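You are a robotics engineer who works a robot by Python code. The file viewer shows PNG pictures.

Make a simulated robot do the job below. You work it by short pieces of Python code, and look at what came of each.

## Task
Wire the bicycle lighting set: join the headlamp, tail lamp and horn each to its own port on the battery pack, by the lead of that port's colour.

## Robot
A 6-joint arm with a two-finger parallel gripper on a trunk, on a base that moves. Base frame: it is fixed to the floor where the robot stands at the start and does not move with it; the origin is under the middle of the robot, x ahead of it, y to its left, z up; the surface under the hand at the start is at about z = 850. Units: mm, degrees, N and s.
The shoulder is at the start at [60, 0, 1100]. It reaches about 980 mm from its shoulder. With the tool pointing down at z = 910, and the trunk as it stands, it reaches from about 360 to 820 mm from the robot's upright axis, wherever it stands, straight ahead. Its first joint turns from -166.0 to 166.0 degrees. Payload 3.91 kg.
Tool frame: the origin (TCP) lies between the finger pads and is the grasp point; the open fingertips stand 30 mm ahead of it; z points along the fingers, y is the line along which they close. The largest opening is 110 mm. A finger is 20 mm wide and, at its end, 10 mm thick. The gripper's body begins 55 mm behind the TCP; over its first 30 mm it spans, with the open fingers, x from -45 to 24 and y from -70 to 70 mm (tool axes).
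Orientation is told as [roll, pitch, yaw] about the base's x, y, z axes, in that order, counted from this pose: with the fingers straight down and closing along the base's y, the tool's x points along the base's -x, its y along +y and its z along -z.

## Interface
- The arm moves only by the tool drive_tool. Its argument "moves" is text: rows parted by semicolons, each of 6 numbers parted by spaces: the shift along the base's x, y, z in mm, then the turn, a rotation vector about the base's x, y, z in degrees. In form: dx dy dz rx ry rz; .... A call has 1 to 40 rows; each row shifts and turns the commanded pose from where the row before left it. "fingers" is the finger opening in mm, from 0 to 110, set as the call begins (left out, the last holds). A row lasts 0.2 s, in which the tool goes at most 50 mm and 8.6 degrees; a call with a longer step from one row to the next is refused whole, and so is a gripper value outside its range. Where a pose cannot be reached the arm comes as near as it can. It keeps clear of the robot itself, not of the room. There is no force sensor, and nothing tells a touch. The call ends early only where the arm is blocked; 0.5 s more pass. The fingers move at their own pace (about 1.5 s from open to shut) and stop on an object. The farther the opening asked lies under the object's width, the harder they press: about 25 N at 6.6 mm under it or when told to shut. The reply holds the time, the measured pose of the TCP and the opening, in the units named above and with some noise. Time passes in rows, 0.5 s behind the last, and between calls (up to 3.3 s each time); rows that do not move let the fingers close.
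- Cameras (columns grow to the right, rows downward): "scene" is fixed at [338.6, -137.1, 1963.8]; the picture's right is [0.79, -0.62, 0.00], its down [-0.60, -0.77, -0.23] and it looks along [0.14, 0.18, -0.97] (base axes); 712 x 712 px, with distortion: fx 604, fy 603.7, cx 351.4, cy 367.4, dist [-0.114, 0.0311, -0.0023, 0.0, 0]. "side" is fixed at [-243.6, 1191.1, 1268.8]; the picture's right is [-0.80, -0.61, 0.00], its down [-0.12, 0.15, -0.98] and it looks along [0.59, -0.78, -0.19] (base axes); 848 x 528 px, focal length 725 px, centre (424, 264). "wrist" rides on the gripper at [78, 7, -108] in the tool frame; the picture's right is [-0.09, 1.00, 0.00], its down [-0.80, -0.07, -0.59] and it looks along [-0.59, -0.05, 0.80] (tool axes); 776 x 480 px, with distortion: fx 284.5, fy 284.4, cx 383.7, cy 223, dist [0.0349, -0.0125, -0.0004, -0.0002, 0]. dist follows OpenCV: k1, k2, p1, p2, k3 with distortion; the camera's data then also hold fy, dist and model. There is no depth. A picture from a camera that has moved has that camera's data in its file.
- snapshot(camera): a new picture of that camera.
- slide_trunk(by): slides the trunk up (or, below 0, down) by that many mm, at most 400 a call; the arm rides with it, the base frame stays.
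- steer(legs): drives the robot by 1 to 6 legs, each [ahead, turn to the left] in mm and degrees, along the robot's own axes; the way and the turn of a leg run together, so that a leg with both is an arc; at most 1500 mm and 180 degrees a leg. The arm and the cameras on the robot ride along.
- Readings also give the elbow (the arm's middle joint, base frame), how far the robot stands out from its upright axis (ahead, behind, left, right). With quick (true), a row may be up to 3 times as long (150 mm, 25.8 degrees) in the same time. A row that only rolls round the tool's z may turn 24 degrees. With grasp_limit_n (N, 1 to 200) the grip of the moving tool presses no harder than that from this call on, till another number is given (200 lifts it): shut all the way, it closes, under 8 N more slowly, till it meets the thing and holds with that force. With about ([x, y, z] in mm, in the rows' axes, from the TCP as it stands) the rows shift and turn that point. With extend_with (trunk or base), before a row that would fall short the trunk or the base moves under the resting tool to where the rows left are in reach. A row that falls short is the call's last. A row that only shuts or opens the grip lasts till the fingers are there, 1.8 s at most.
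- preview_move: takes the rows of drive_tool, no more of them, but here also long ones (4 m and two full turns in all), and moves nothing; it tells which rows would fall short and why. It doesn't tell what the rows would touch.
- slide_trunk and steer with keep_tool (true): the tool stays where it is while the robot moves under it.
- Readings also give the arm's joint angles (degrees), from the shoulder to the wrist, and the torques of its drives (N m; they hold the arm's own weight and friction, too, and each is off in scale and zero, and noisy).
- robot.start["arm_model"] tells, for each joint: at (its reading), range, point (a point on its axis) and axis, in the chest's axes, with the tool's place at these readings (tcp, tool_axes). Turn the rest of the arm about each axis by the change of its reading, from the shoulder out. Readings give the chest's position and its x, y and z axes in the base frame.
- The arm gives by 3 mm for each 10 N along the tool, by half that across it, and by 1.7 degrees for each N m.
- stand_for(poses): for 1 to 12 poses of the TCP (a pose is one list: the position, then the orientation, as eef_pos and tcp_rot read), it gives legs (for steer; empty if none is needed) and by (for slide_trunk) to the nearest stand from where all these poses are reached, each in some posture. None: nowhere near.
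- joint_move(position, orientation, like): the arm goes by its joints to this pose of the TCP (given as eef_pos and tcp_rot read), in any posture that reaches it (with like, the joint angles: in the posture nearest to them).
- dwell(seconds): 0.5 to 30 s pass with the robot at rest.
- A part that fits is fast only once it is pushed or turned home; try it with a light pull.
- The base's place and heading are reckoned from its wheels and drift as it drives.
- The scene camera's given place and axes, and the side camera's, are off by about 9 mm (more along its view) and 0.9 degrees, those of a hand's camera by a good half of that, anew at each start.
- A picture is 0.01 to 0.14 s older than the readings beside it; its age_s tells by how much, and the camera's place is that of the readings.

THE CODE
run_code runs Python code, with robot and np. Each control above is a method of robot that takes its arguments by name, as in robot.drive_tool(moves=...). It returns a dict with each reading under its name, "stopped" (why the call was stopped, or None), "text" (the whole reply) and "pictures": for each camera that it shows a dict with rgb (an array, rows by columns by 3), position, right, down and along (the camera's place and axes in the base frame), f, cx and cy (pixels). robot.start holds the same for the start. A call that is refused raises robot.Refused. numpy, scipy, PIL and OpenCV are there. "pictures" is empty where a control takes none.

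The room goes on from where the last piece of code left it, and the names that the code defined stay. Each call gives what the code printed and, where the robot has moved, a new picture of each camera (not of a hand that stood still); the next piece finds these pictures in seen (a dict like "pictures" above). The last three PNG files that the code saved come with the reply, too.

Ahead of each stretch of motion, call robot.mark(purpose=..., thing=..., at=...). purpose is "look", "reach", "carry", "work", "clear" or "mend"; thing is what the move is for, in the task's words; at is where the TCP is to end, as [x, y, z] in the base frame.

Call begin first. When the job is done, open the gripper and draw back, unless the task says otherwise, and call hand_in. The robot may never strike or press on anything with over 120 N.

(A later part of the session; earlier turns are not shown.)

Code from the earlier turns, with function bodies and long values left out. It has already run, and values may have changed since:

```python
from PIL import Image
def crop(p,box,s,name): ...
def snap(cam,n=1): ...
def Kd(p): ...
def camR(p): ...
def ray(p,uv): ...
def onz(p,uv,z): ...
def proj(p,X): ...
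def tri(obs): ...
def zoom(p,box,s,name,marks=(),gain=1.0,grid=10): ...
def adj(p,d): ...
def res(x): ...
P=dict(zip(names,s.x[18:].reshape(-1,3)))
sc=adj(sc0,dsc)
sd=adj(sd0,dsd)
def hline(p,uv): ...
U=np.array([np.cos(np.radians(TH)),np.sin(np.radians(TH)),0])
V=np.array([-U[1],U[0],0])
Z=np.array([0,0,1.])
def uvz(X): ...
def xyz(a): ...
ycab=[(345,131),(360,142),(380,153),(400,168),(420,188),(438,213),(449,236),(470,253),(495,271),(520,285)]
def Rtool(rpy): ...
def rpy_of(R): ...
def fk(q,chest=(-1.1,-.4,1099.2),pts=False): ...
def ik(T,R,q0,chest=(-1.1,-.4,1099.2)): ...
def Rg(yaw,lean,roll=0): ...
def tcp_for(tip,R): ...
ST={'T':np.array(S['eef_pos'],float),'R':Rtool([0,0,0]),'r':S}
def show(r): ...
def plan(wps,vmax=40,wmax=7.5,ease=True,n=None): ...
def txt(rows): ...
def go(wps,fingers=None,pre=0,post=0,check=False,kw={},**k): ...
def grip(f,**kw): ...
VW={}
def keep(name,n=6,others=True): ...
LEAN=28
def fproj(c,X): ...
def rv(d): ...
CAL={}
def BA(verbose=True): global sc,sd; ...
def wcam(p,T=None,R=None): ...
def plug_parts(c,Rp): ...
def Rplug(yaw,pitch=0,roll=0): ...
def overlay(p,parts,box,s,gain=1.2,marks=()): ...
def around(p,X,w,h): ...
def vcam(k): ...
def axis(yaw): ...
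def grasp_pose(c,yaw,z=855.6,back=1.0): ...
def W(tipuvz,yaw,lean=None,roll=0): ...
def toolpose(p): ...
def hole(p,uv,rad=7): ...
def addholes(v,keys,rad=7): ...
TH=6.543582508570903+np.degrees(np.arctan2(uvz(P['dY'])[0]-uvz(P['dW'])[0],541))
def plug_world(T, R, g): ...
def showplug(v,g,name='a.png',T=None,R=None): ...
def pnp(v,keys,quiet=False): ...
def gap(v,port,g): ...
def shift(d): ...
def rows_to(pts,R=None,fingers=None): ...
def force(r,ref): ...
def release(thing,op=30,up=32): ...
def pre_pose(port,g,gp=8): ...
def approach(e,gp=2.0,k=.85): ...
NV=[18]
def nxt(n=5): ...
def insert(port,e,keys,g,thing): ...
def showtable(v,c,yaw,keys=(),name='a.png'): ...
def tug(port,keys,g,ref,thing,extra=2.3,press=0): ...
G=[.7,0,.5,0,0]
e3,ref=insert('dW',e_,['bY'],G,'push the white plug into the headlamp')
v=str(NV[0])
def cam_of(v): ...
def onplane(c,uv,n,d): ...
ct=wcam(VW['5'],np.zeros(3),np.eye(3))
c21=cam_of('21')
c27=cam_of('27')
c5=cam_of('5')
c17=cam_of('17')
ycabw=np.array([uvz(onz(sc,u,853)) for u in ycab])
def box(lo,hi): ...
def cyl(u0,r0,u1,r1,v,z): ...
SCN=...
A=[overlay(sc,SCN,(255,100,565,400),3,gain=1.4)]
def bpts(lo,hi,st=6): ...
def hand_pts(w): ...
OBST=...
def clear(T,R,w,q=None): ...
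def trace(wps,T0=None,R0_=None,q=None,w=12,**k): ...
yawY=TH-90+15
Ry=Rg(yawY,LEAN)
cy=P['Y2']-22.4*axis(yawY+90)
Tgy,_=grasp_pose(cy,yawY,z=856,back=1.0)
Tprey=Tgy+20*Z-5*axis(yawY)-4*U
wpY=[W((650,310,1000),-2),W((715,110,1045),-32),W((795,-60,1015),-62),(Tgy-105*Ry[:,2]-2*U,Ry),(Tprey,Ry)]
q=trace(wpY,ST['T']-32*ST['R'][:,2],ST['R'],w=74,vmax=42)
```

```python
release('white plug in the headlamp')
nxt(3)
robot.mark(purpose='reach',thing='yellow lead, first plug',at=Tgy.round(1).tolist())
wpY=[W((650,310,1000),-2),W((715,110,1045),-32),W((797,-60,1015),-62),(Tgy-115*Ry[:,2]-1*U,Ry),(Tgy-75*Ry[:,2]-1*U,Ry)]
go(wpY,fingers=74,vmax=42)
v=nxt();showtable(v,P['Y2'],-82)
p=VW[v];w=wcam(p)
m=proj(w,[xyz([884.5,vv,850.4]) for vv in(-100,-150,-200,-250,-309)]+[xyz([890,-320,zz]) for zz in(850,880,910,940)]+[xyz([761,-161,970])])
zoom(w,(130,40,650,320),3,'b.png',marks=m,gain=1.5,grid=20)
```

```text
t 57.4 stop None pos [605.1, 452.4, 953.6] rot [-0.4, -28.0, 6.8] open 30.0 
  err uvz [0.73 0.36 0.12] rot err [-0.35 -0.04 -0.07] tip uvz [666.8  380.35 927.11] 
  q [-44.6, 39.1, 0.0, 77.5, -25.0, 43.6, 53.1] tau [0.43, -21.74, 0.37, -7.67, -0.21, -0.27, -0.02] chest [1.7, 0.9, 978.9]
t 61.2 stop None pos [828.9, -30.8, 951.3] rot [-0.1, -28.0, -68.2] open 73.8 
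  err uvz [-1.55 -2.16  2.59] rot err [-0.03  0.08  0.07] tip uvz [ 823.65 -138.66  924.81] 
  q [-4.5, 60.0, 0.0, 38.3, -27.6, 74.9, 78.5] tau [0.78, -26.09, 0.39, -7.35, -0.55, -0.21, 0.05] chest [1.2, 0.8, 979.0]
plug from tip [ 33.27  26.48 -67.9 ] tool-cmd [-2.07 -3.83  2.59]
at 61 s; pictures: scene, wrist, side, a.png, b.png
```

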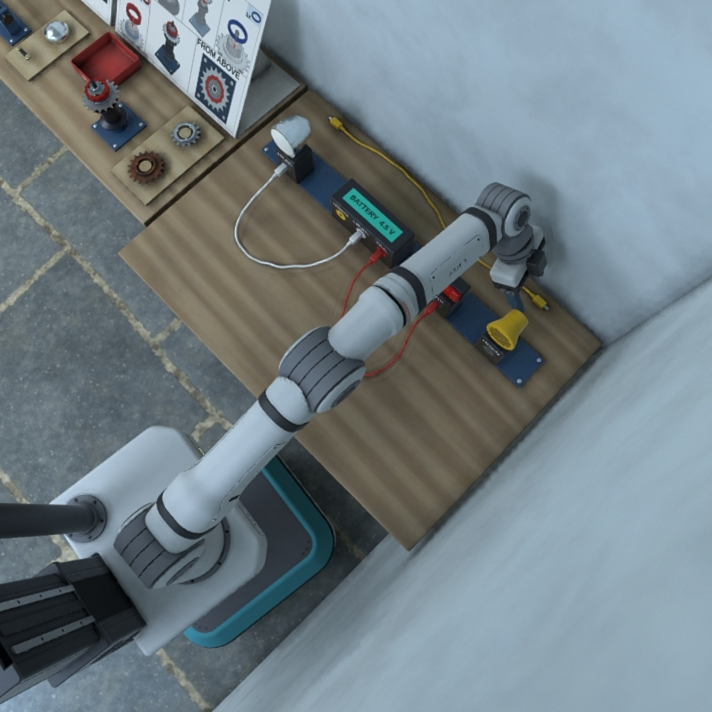

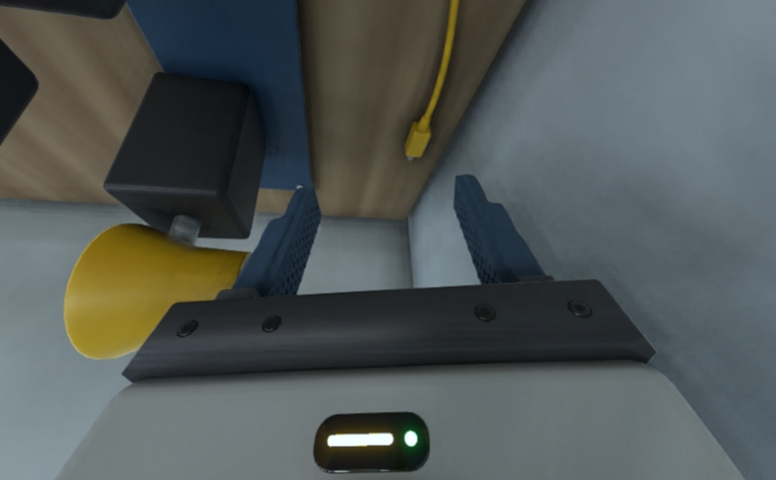

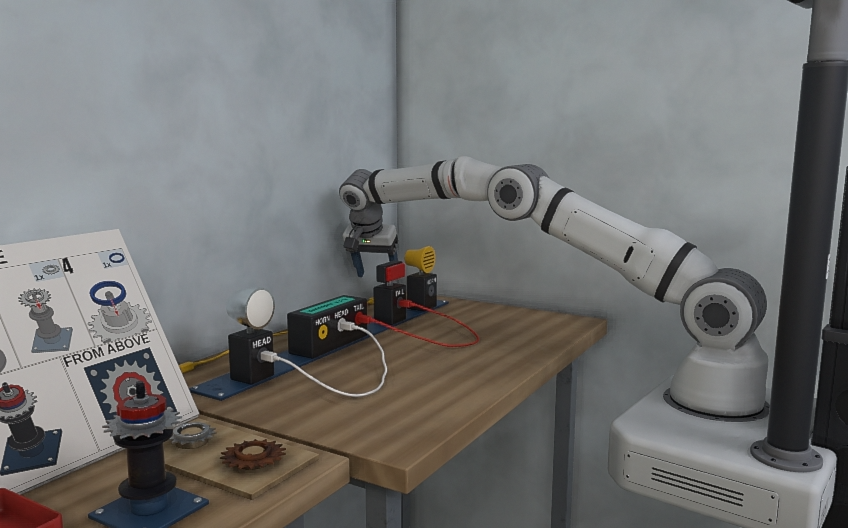

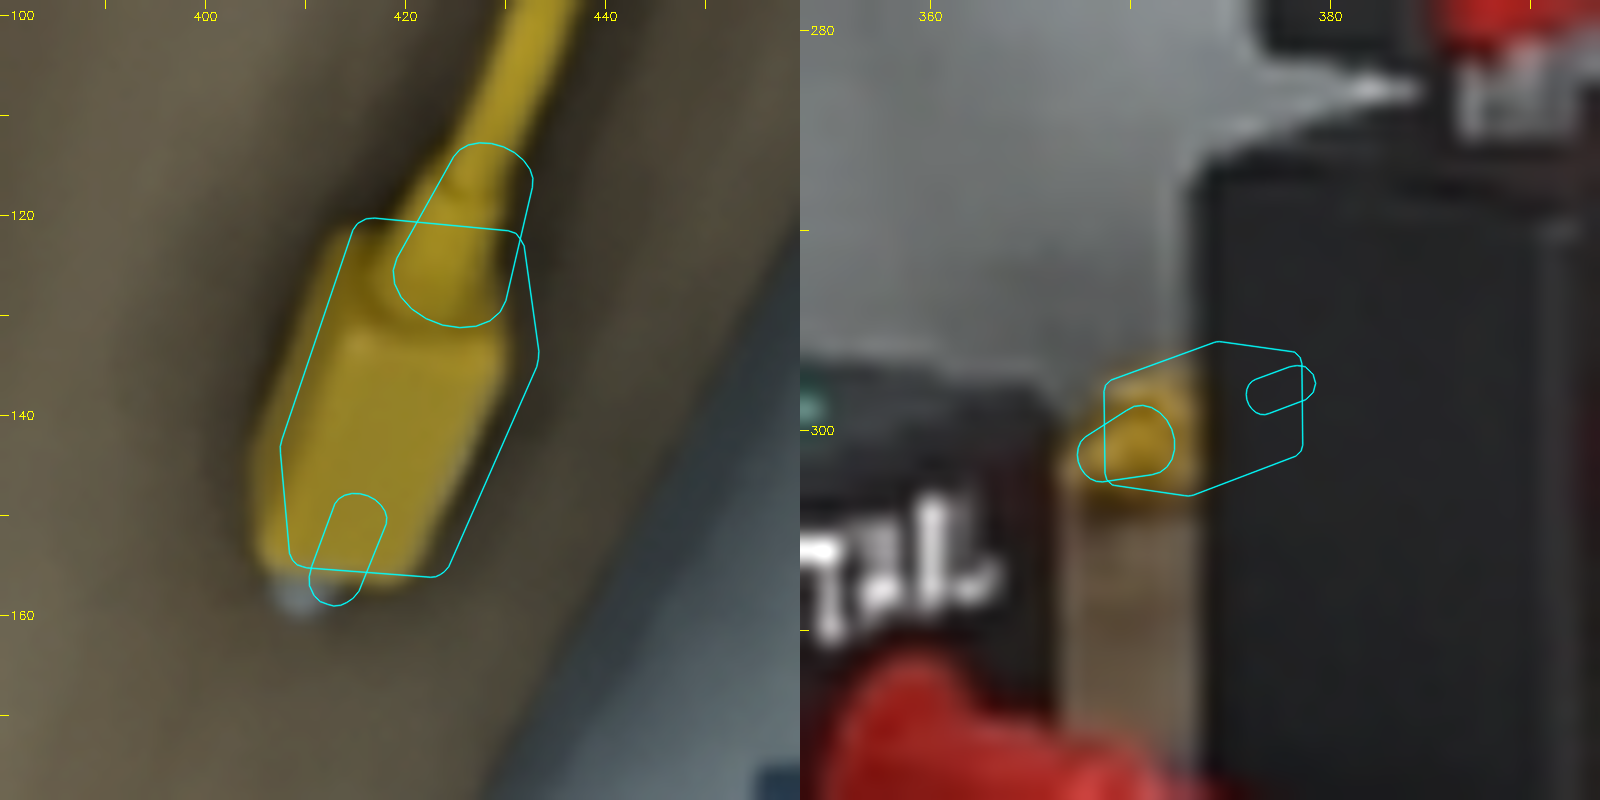

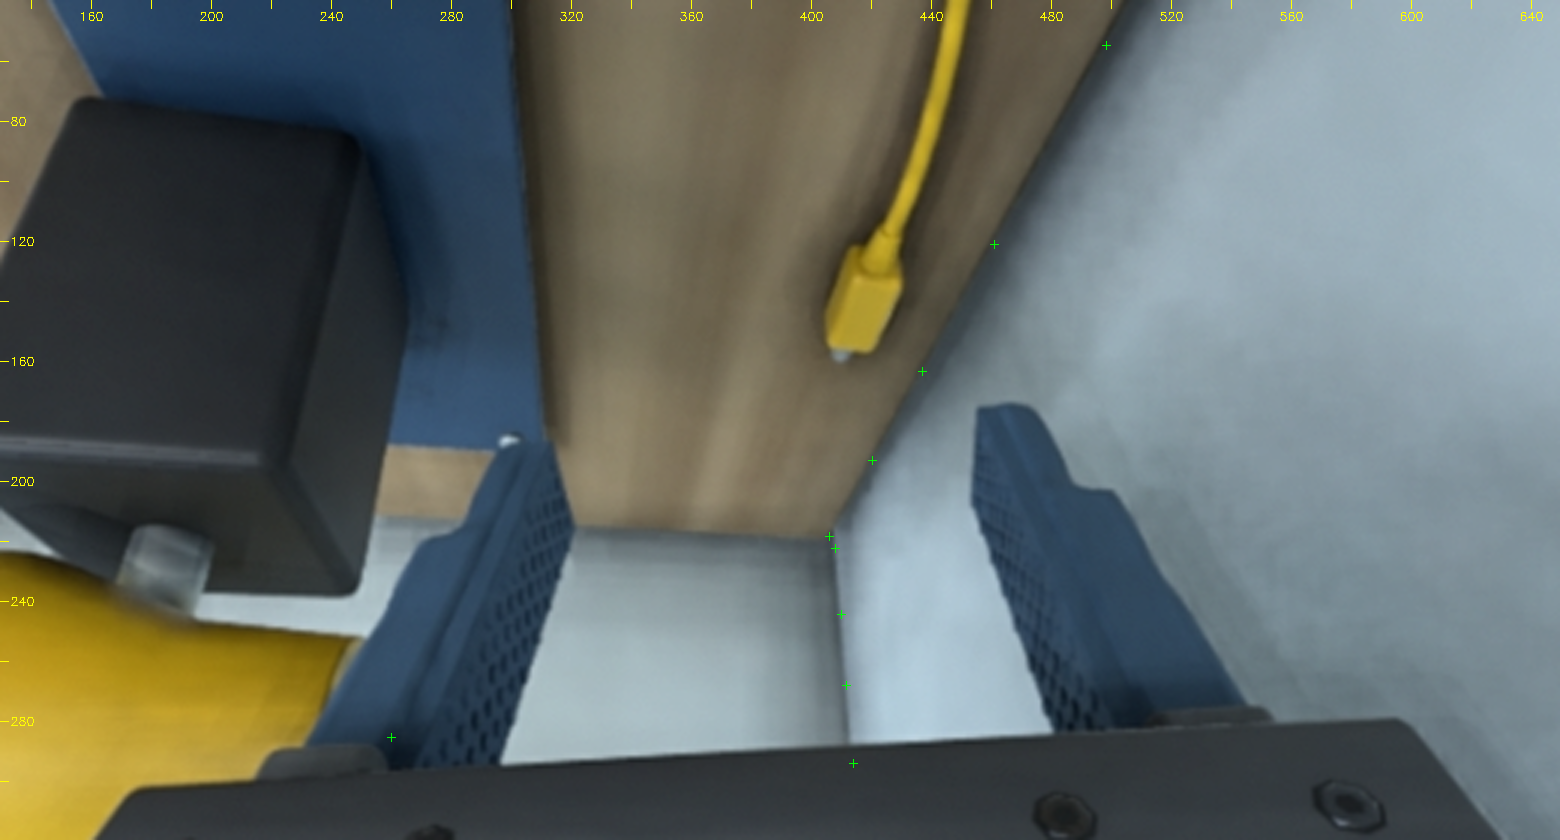

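```python
P['Y2']=xyz([855.3,-166.6,856.9]);cy=P['Y2']-22.4*axis(yawY+90)
Tgy,_=grasp_pose(cy,yawY,z=855.6,back=2.0)
Tprey=Tgy+17*Z-5*axis(yawY)-1*U
go([(Tprey,Ry)],vmax=18)
v=nxt();showtable(v,P['Y2'],-82)
p=VW[v];w=wcam(p);T_,R_=toolpose(p);print(clear(T_,R_,74))
fp=[T_+R_@np.array(k) for k in [(9.4,37.8,29.6),(-9.4,37.8,29.6),(10,47,30),(-10,47,30)]];print(uvz(np.array(fp)))
m=proj(w,[xyz([882.7,vv,850.4]) for vv in(-100,-150,-200,-250,-309)]+[xyz([888.8,-320,zz]) for zz in(850,880,910)]+[np.r_[f[:2],850.4] for f in fp])
zoom(w,(280,110,560,300),5,'b.png',marks=m,gain=1.5,grid=20)
```

```text
t 62.6 stop None pos [840.5, -57.2, 901.6] rot [-0.2, -28.0, -68.2] open 73.8 
  err uvz [ 1.34 -0.51  2.51] rot err [-0.07  0.16  0.02] tip uvz [ 832.11 -166.23  875.11] 
  q [-2.5, 64.1, 0.0, 37.6, -27.9, 70.9, 78.4] tau [0.56, -27.08, 0.59, -7.14, -0.55, -0.19, 0.05] chest [1.5, 0.8, 979.0]
plug from tip [  6.36  23.16 -18.57] tool-cmd [ 0.57 -0.78  2.94]
body/horn2 6 fing/wall 8 fing/horn2 9
[[ 865.59 -148.42  871.36]
 [ 869.96 -164.43  880.19]
 [ 874.38 -145.69  870.69]
 [ 879.03 -162.72  880.09]]
at 63 s; pictures: scene, wrist, side, a.png, b.png
```

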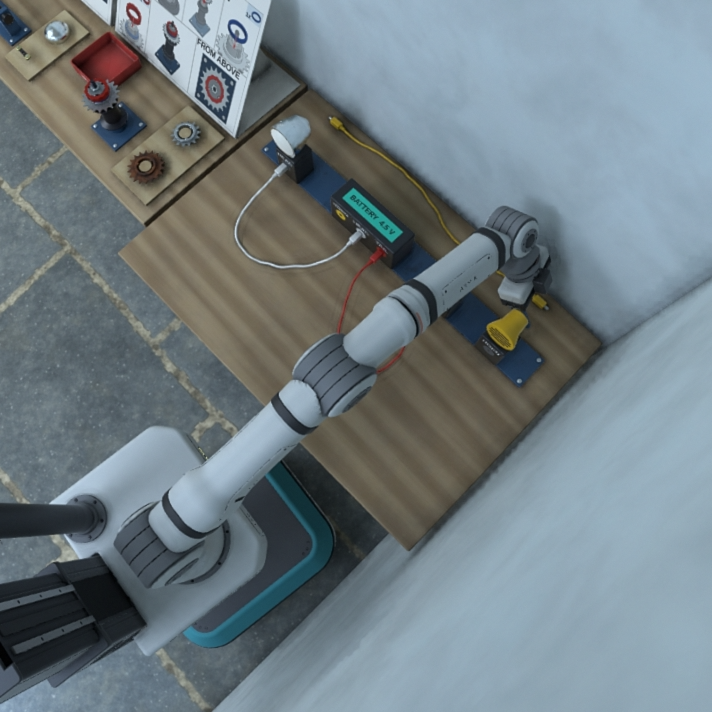

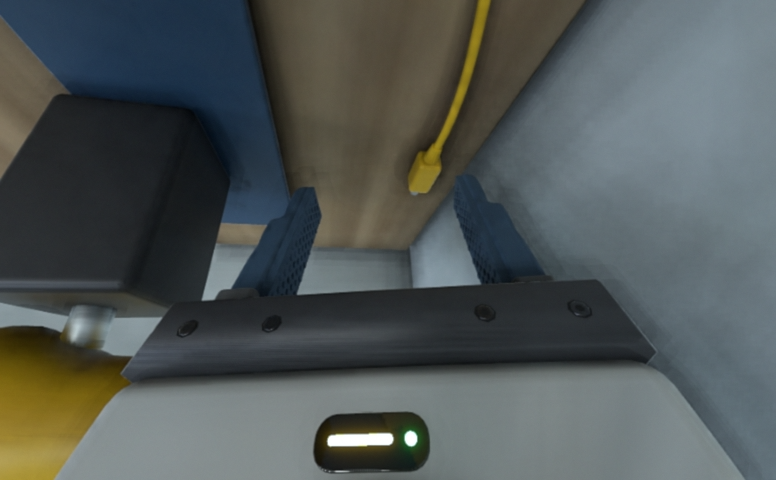

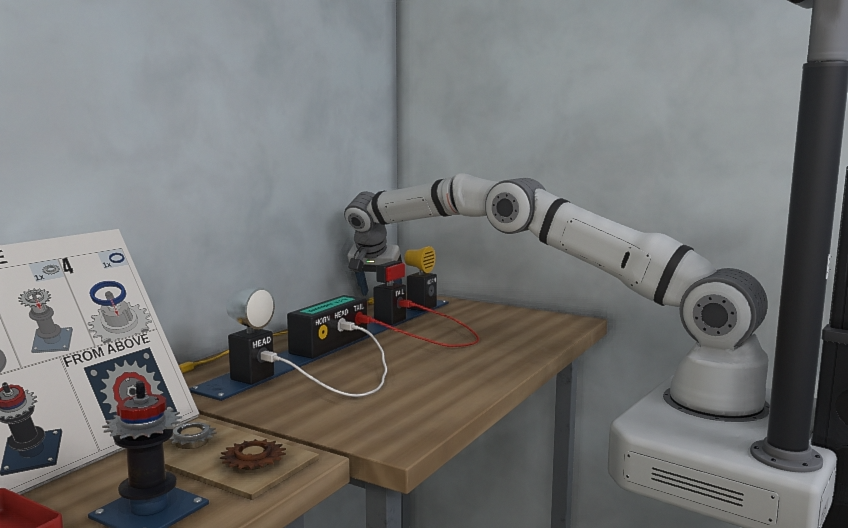

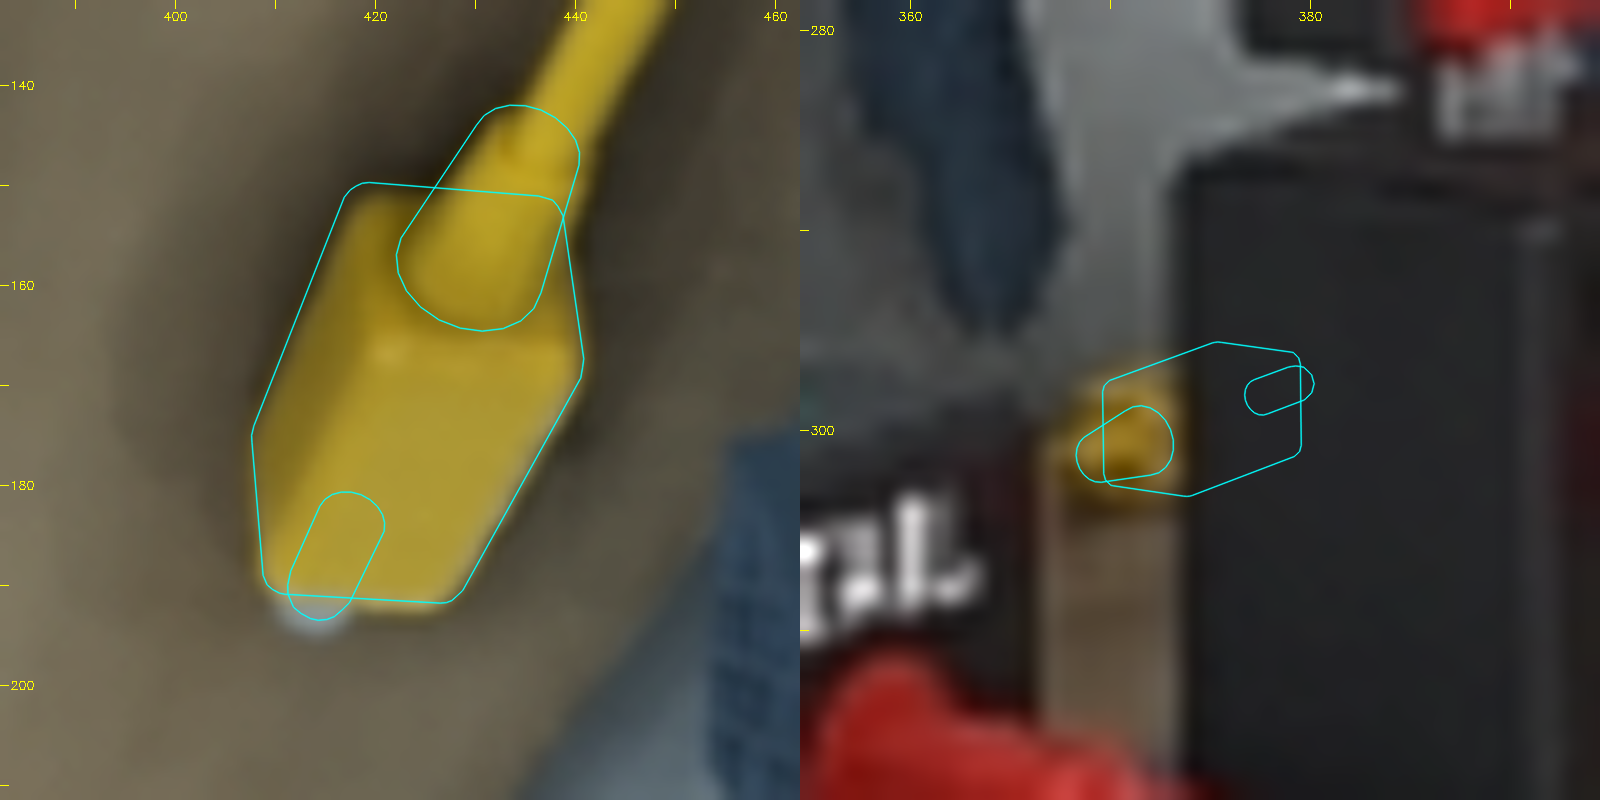

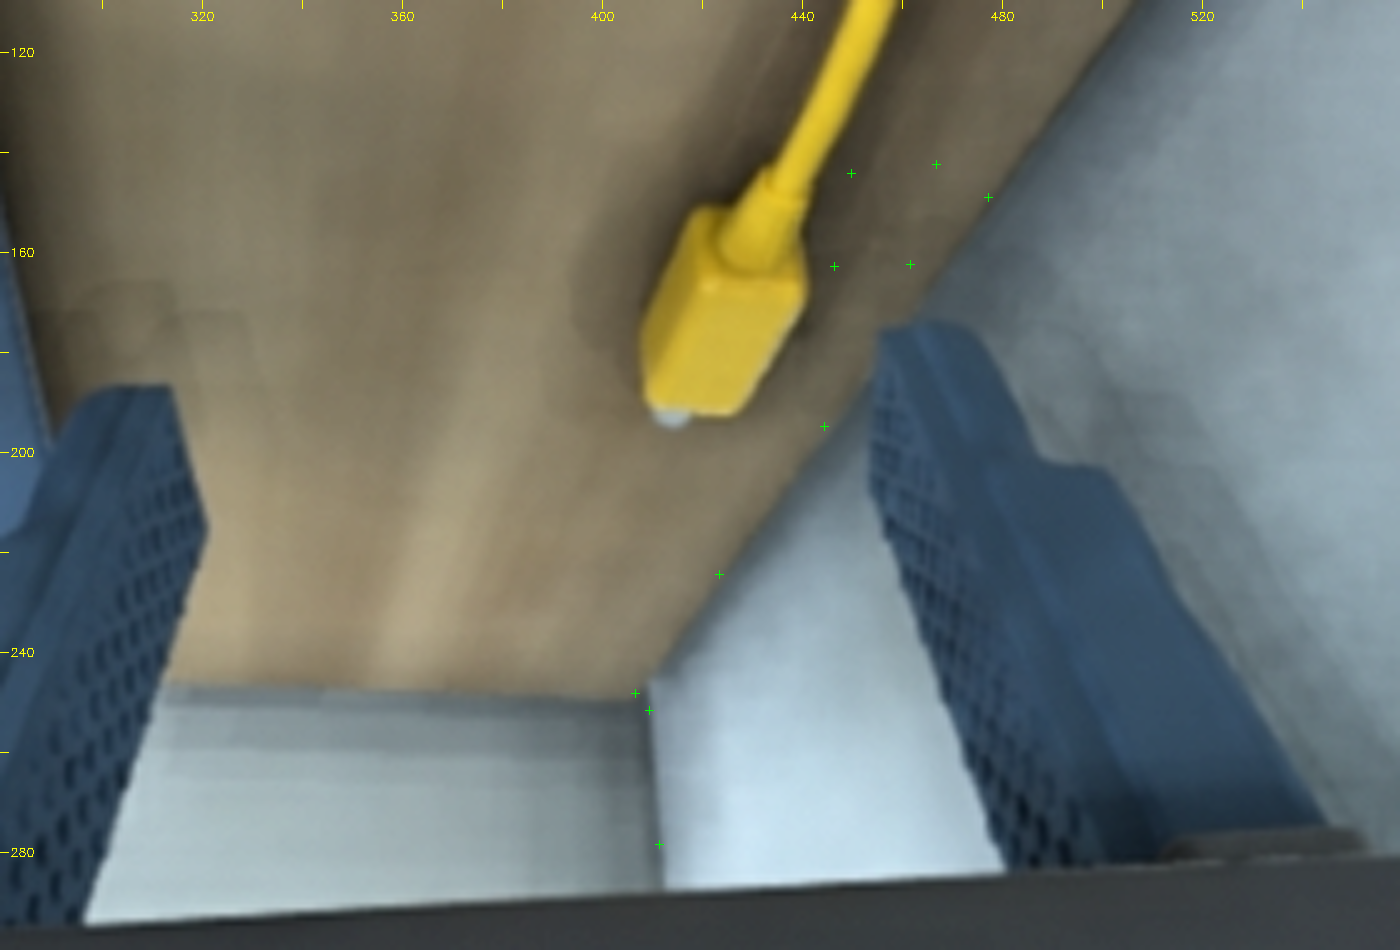

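```python
Tgy,_=grasp_pose(cy+.6*axis(yawY),yawY,z=854.8,back=2.0)
go([(Tgy,Ry)],vmax=10)
v=nxt(4);showtable(v,P['Y2']+.6*axis(-82),-82,name='b.png');force(ST['r'],VW[str(NV[0]-1)]['r'])
grip(32)
v=nxt();showtable(v,cy+9.5*axis(yawY+90),yawY)
```

```text
t 63.7 stop None pos [843.2, -61.7, 881.5] rot [-0.1, -28.0, -68.2] open 73.8 
  err uvz [1.04 0.12 0.21] rot err [-0.03  0.08  0.07] tip uvz [ 834.33 -170.99  855.01] 
  q [-2.1, 65.3, 0.0, 38.2, -28.2, 69.1, 78.9] tau [0.8, -26.86, 0.36, -7.18, -0.55, -0.22, 0.02] chest [1.6, 0.7, 979.0]
plug from tip [ 1.51 22.75  1.5 ] tool-cmd [-0.33 -0.6   0.64]
force by the tool (in, left, up) [ 0.19 -0.26 -0.33]
t 64.7 stop None pos [843.1, -61.2, 881.3] rot [0.0, -28.0, -68.3] open 32.8 
  err uvz [1.   0.62 0.01] rot err [0.   0.   0.01] tip uvz [ 834.32 -170.47  854.81] 
  q [-2.2, 65.2, 0.0, 38.5, -28.2, 68.8, 79.1] tau [1.02, -26.52, 0.49, -6.84, -0.48, 0.05, -0.04] chest [1.5, 0.8, 979.0]
plug from tip [1.41 9.91 1.69] tool-cmd [-0.41 -0.09  0.4 ]
at 65 s; pictures: scene, wrist, side, b.png, a.png
```

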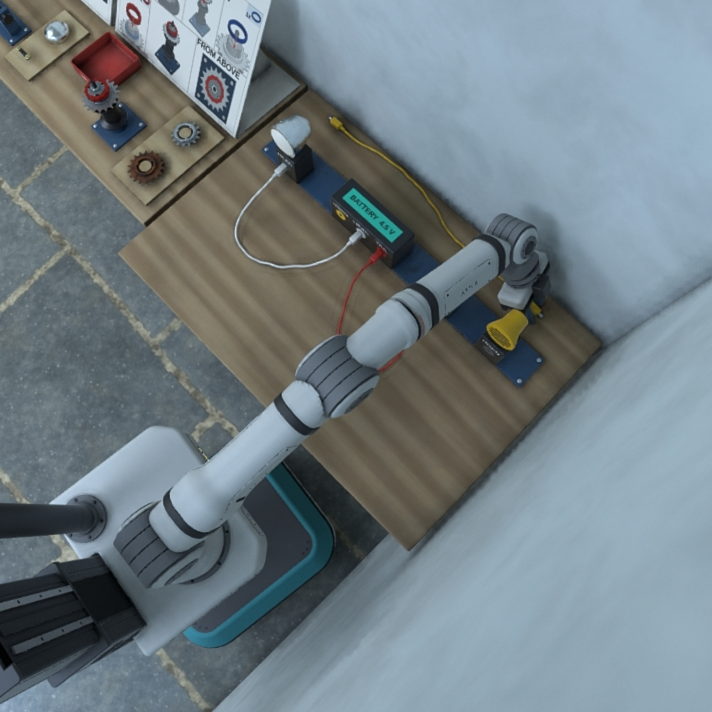

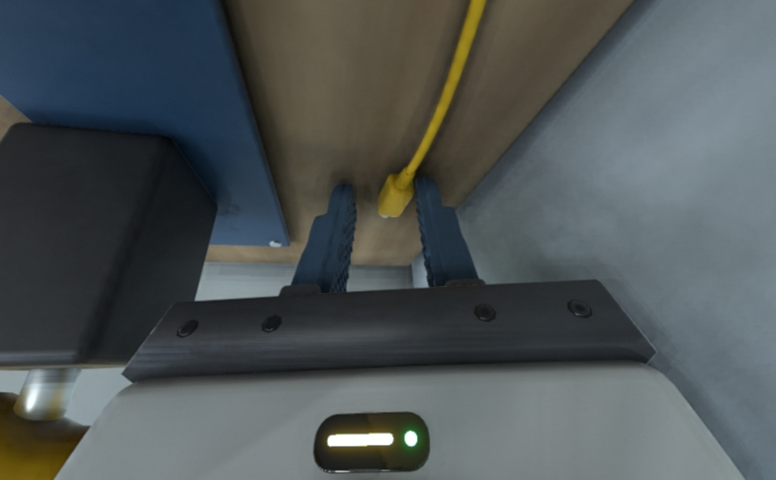

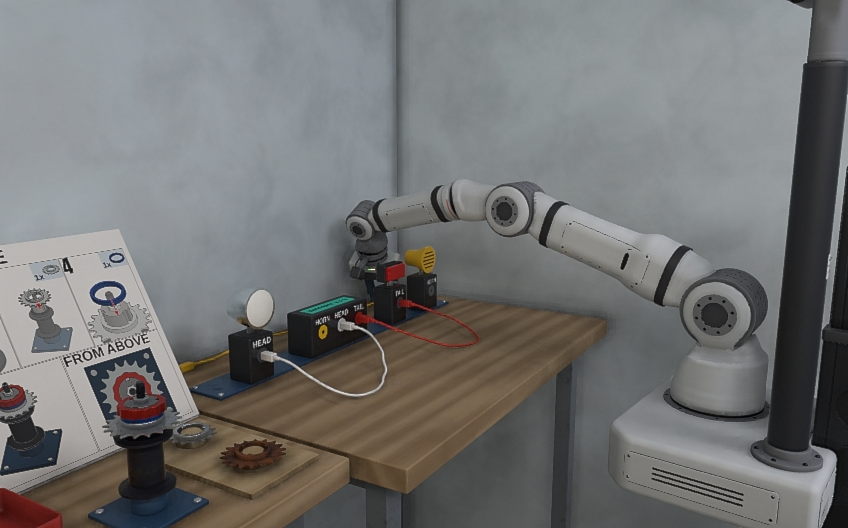

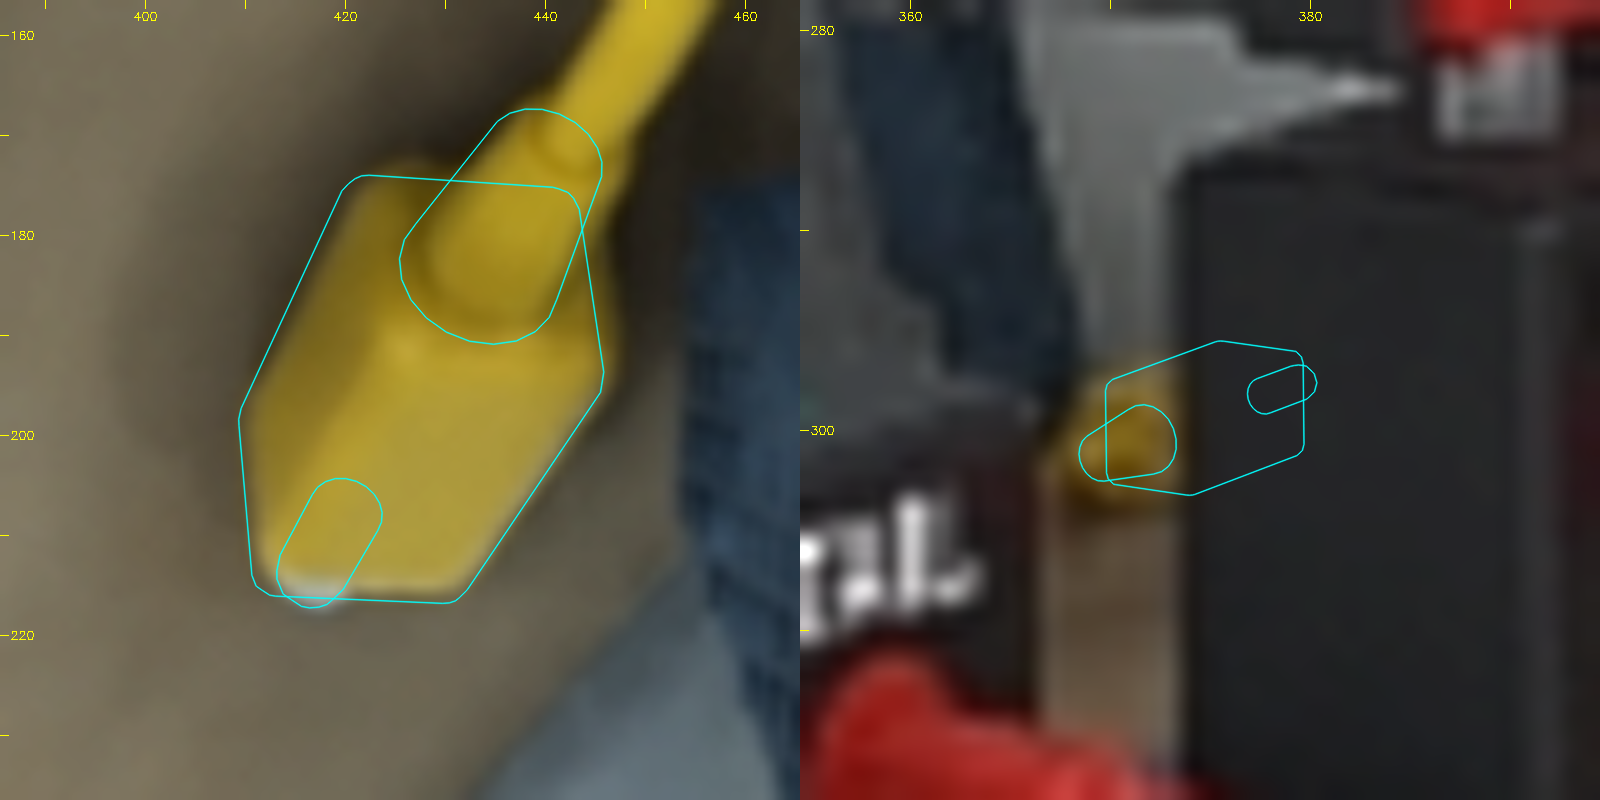

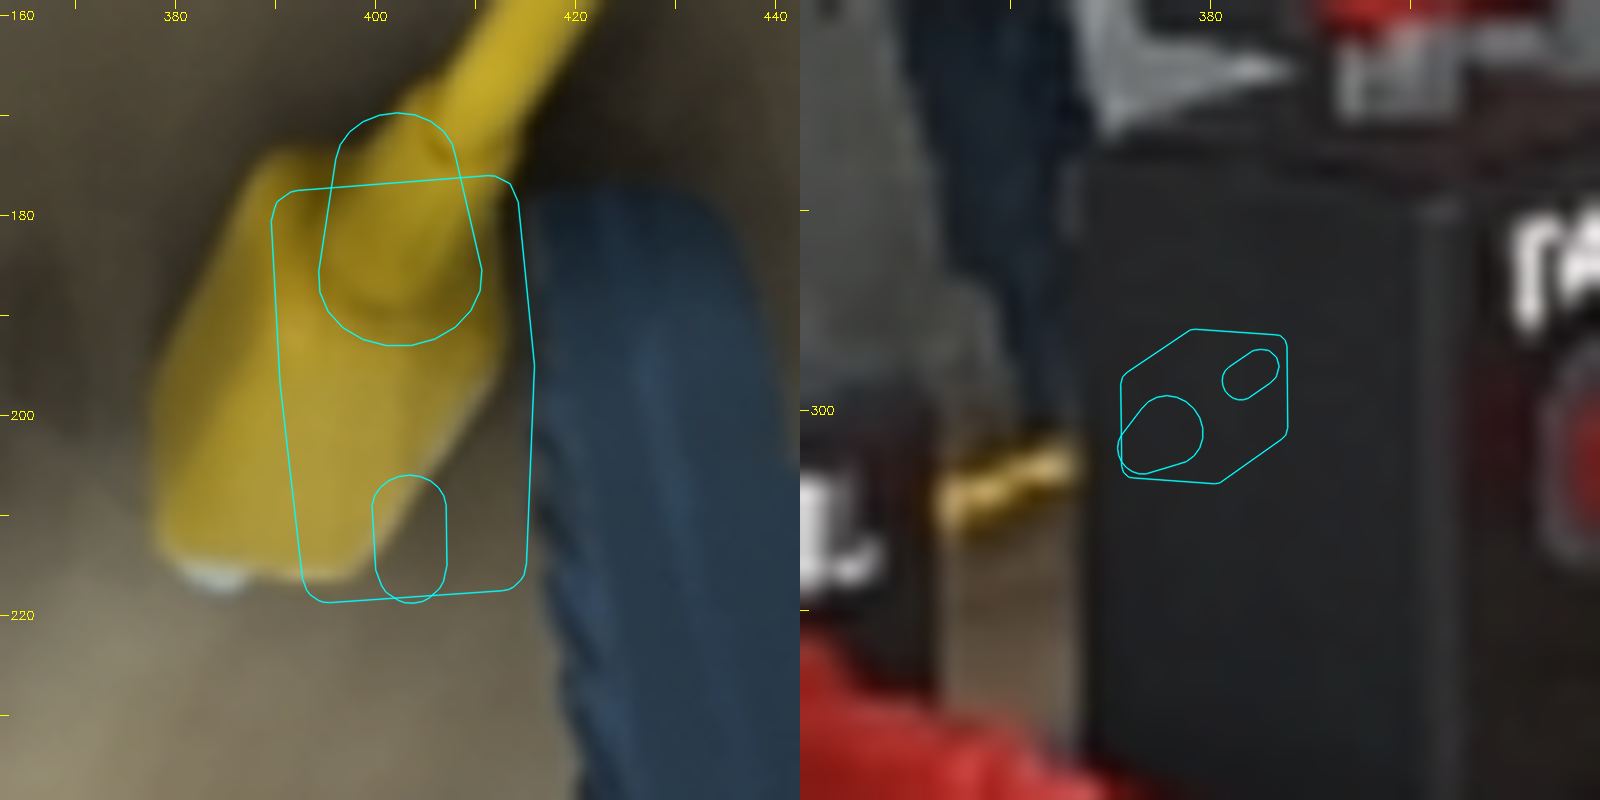

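```python
grip(0)
v=nxt();G=[.3,0,.6,0,0];showplug(v,G)
T_,R_=toolpose(VW[v]);print('tip',uvz(T_+30*R_[:,2]))
```

```text
t 65.5 stop None pos [842.3, -60.8, 882.1] rot [-0.1, -27.9, -68.4] open 12.0 
  err uvz [0.25 1.11 0.81] rot err [ 0.06  0.12 -0.13] tip uvz [ 833.48 -169.96  855.59] 
  q [-2.1, 65.1, 0.0, 38.7, -28.3, 68.7, 79.2] tau [0.35, -26.43, 0.55, -6.78, -0.41, -0.06, 0.01] chest [1.5, 0.7, 979.0]
tip [ 832.45 -171.45  855.56]
at 66 s; pictures: scene, wrist, side, a.png
```

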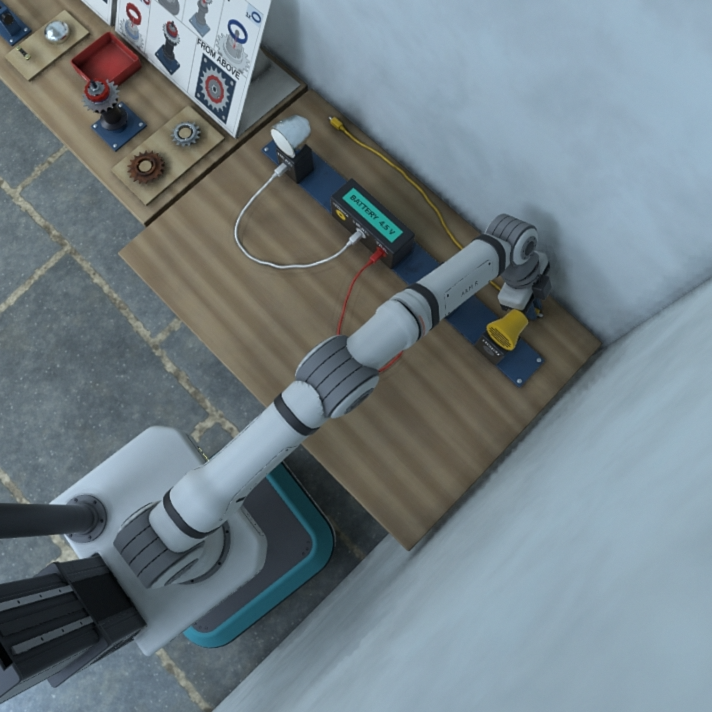

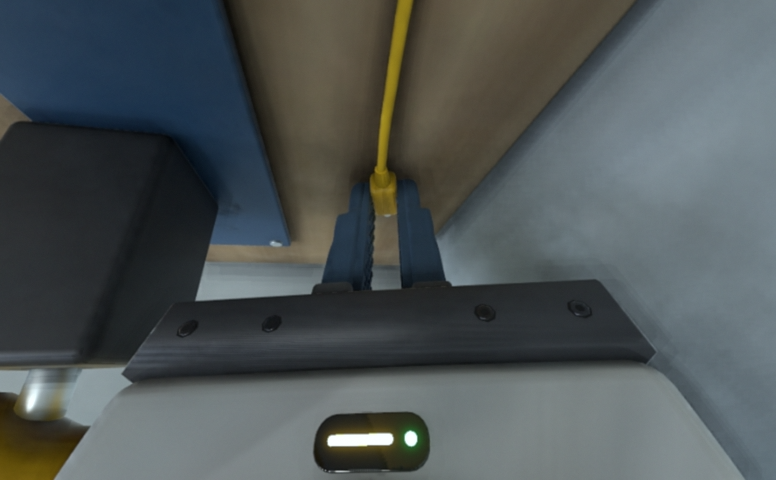

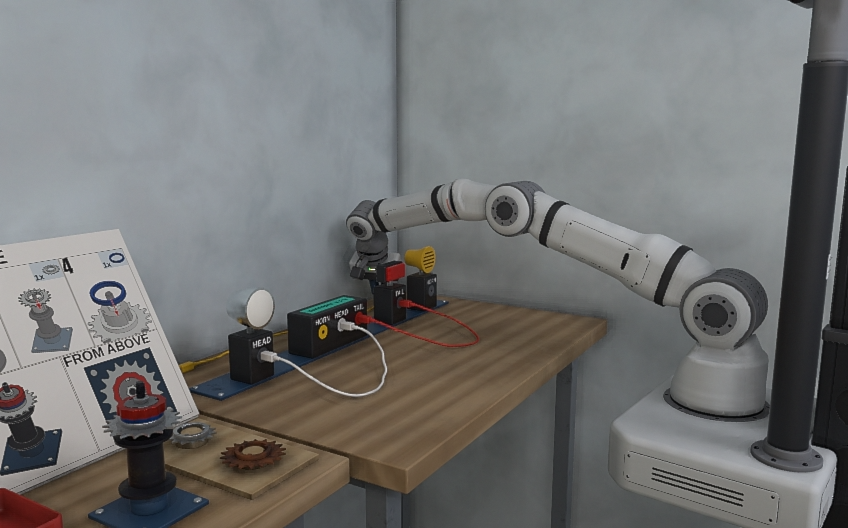

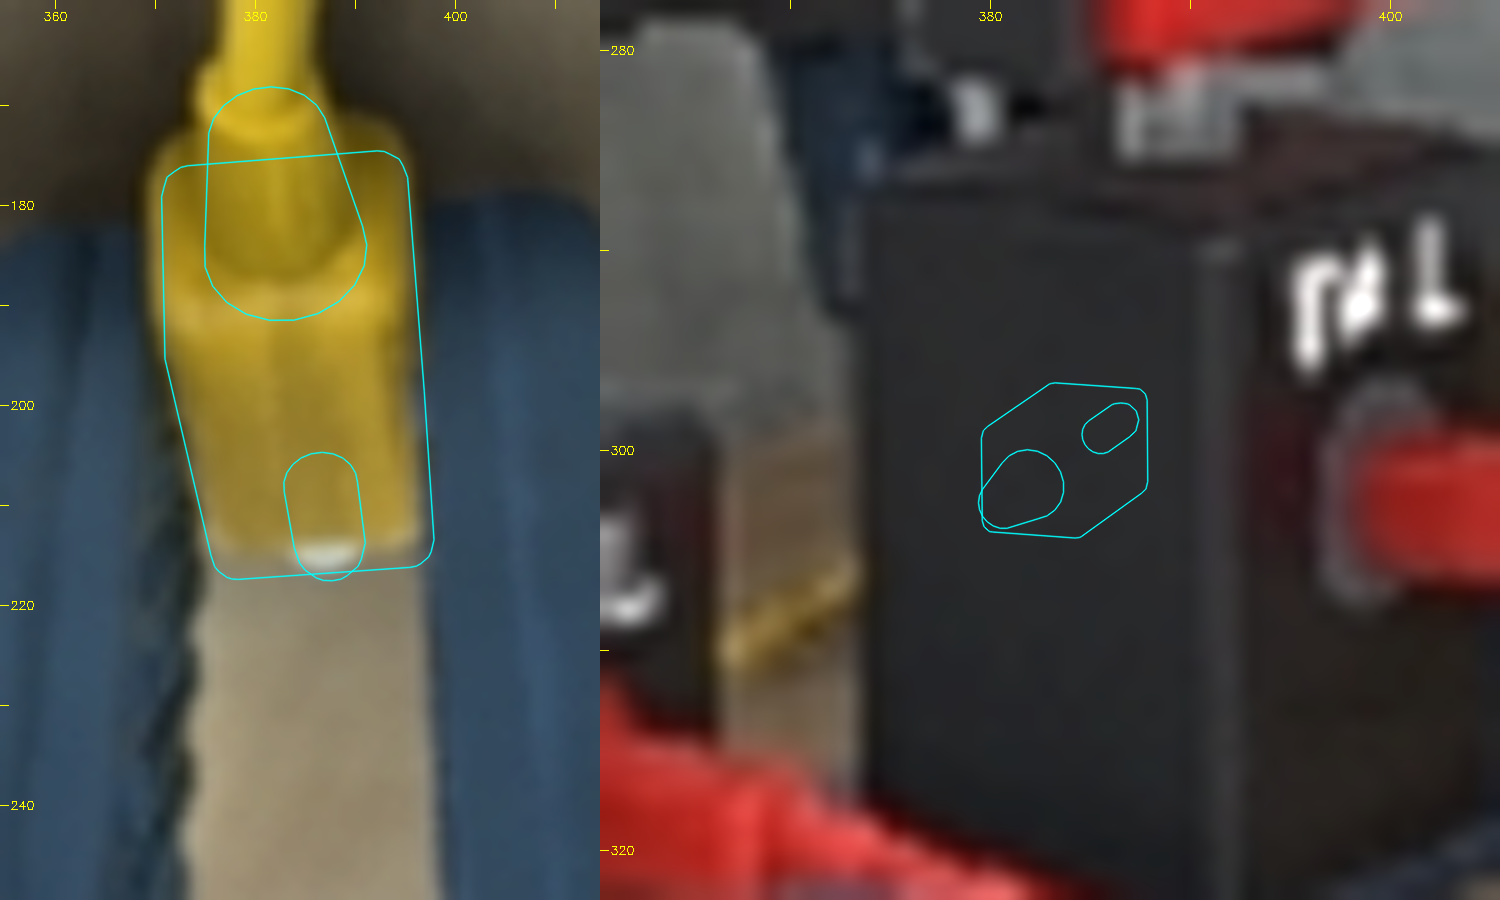

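```python
T=ST['T']-4.5*axis(yawY)+.3*Z
robot.mark(purpose='mend',thing='yellow lead, first plug: grip it further back',at=T.round(1).tolist())
rows_to([ST['T'],T],fingers=20)
v=nxt(4);showplug(v,G,'b.png')
grip(0)
v=nxt();G=[.3,0,.6,0,0];showplug(v,G)
T_,R_=toolpose(VW[v]);print('tip',uvz(T_+30*R_[:,2]))
```

```text
t 66.7 stop None pos [841.7, -57.3, 881.6] rot [0.0, -28.0, -68.3] open 19.9 
  err uvz [1.23 0.32 0.01] rot err [0.   0.   0.01] tip uvz [ 833.37 -166.44  855.11] 
  q [-2.5, 64.6, 0.0, 39.7, -28.4, 68.5, 79.7] tau [0.24, -27.03, 0.44, -7.61, -0.55, 0.01, 0.07] chest [1.4, 0.8, 979.0]
t 67.4 stop None pos [840.1, -56.1, 882.6] rot [0.0, -28.0, -68.3] open 11.8 
  err uvz [-0.22  1.69  1.01] rot err [0.   0.   0.01] tip uvz [ 831.92 -165.07  856.11] 
  q [-2.5, 64.4, 0.0, 40.0, -28.5, 68.4, 79.9] tau [0.78, -26.52, 0.62, -7.68, -0.46, -0.07, -0.01] chest [1.6, 0.7, 979.0]
tip [ 831.03 -165.88  856.27]
at 67 s; pictures: scene, wrist, side, b.png, a.png
```

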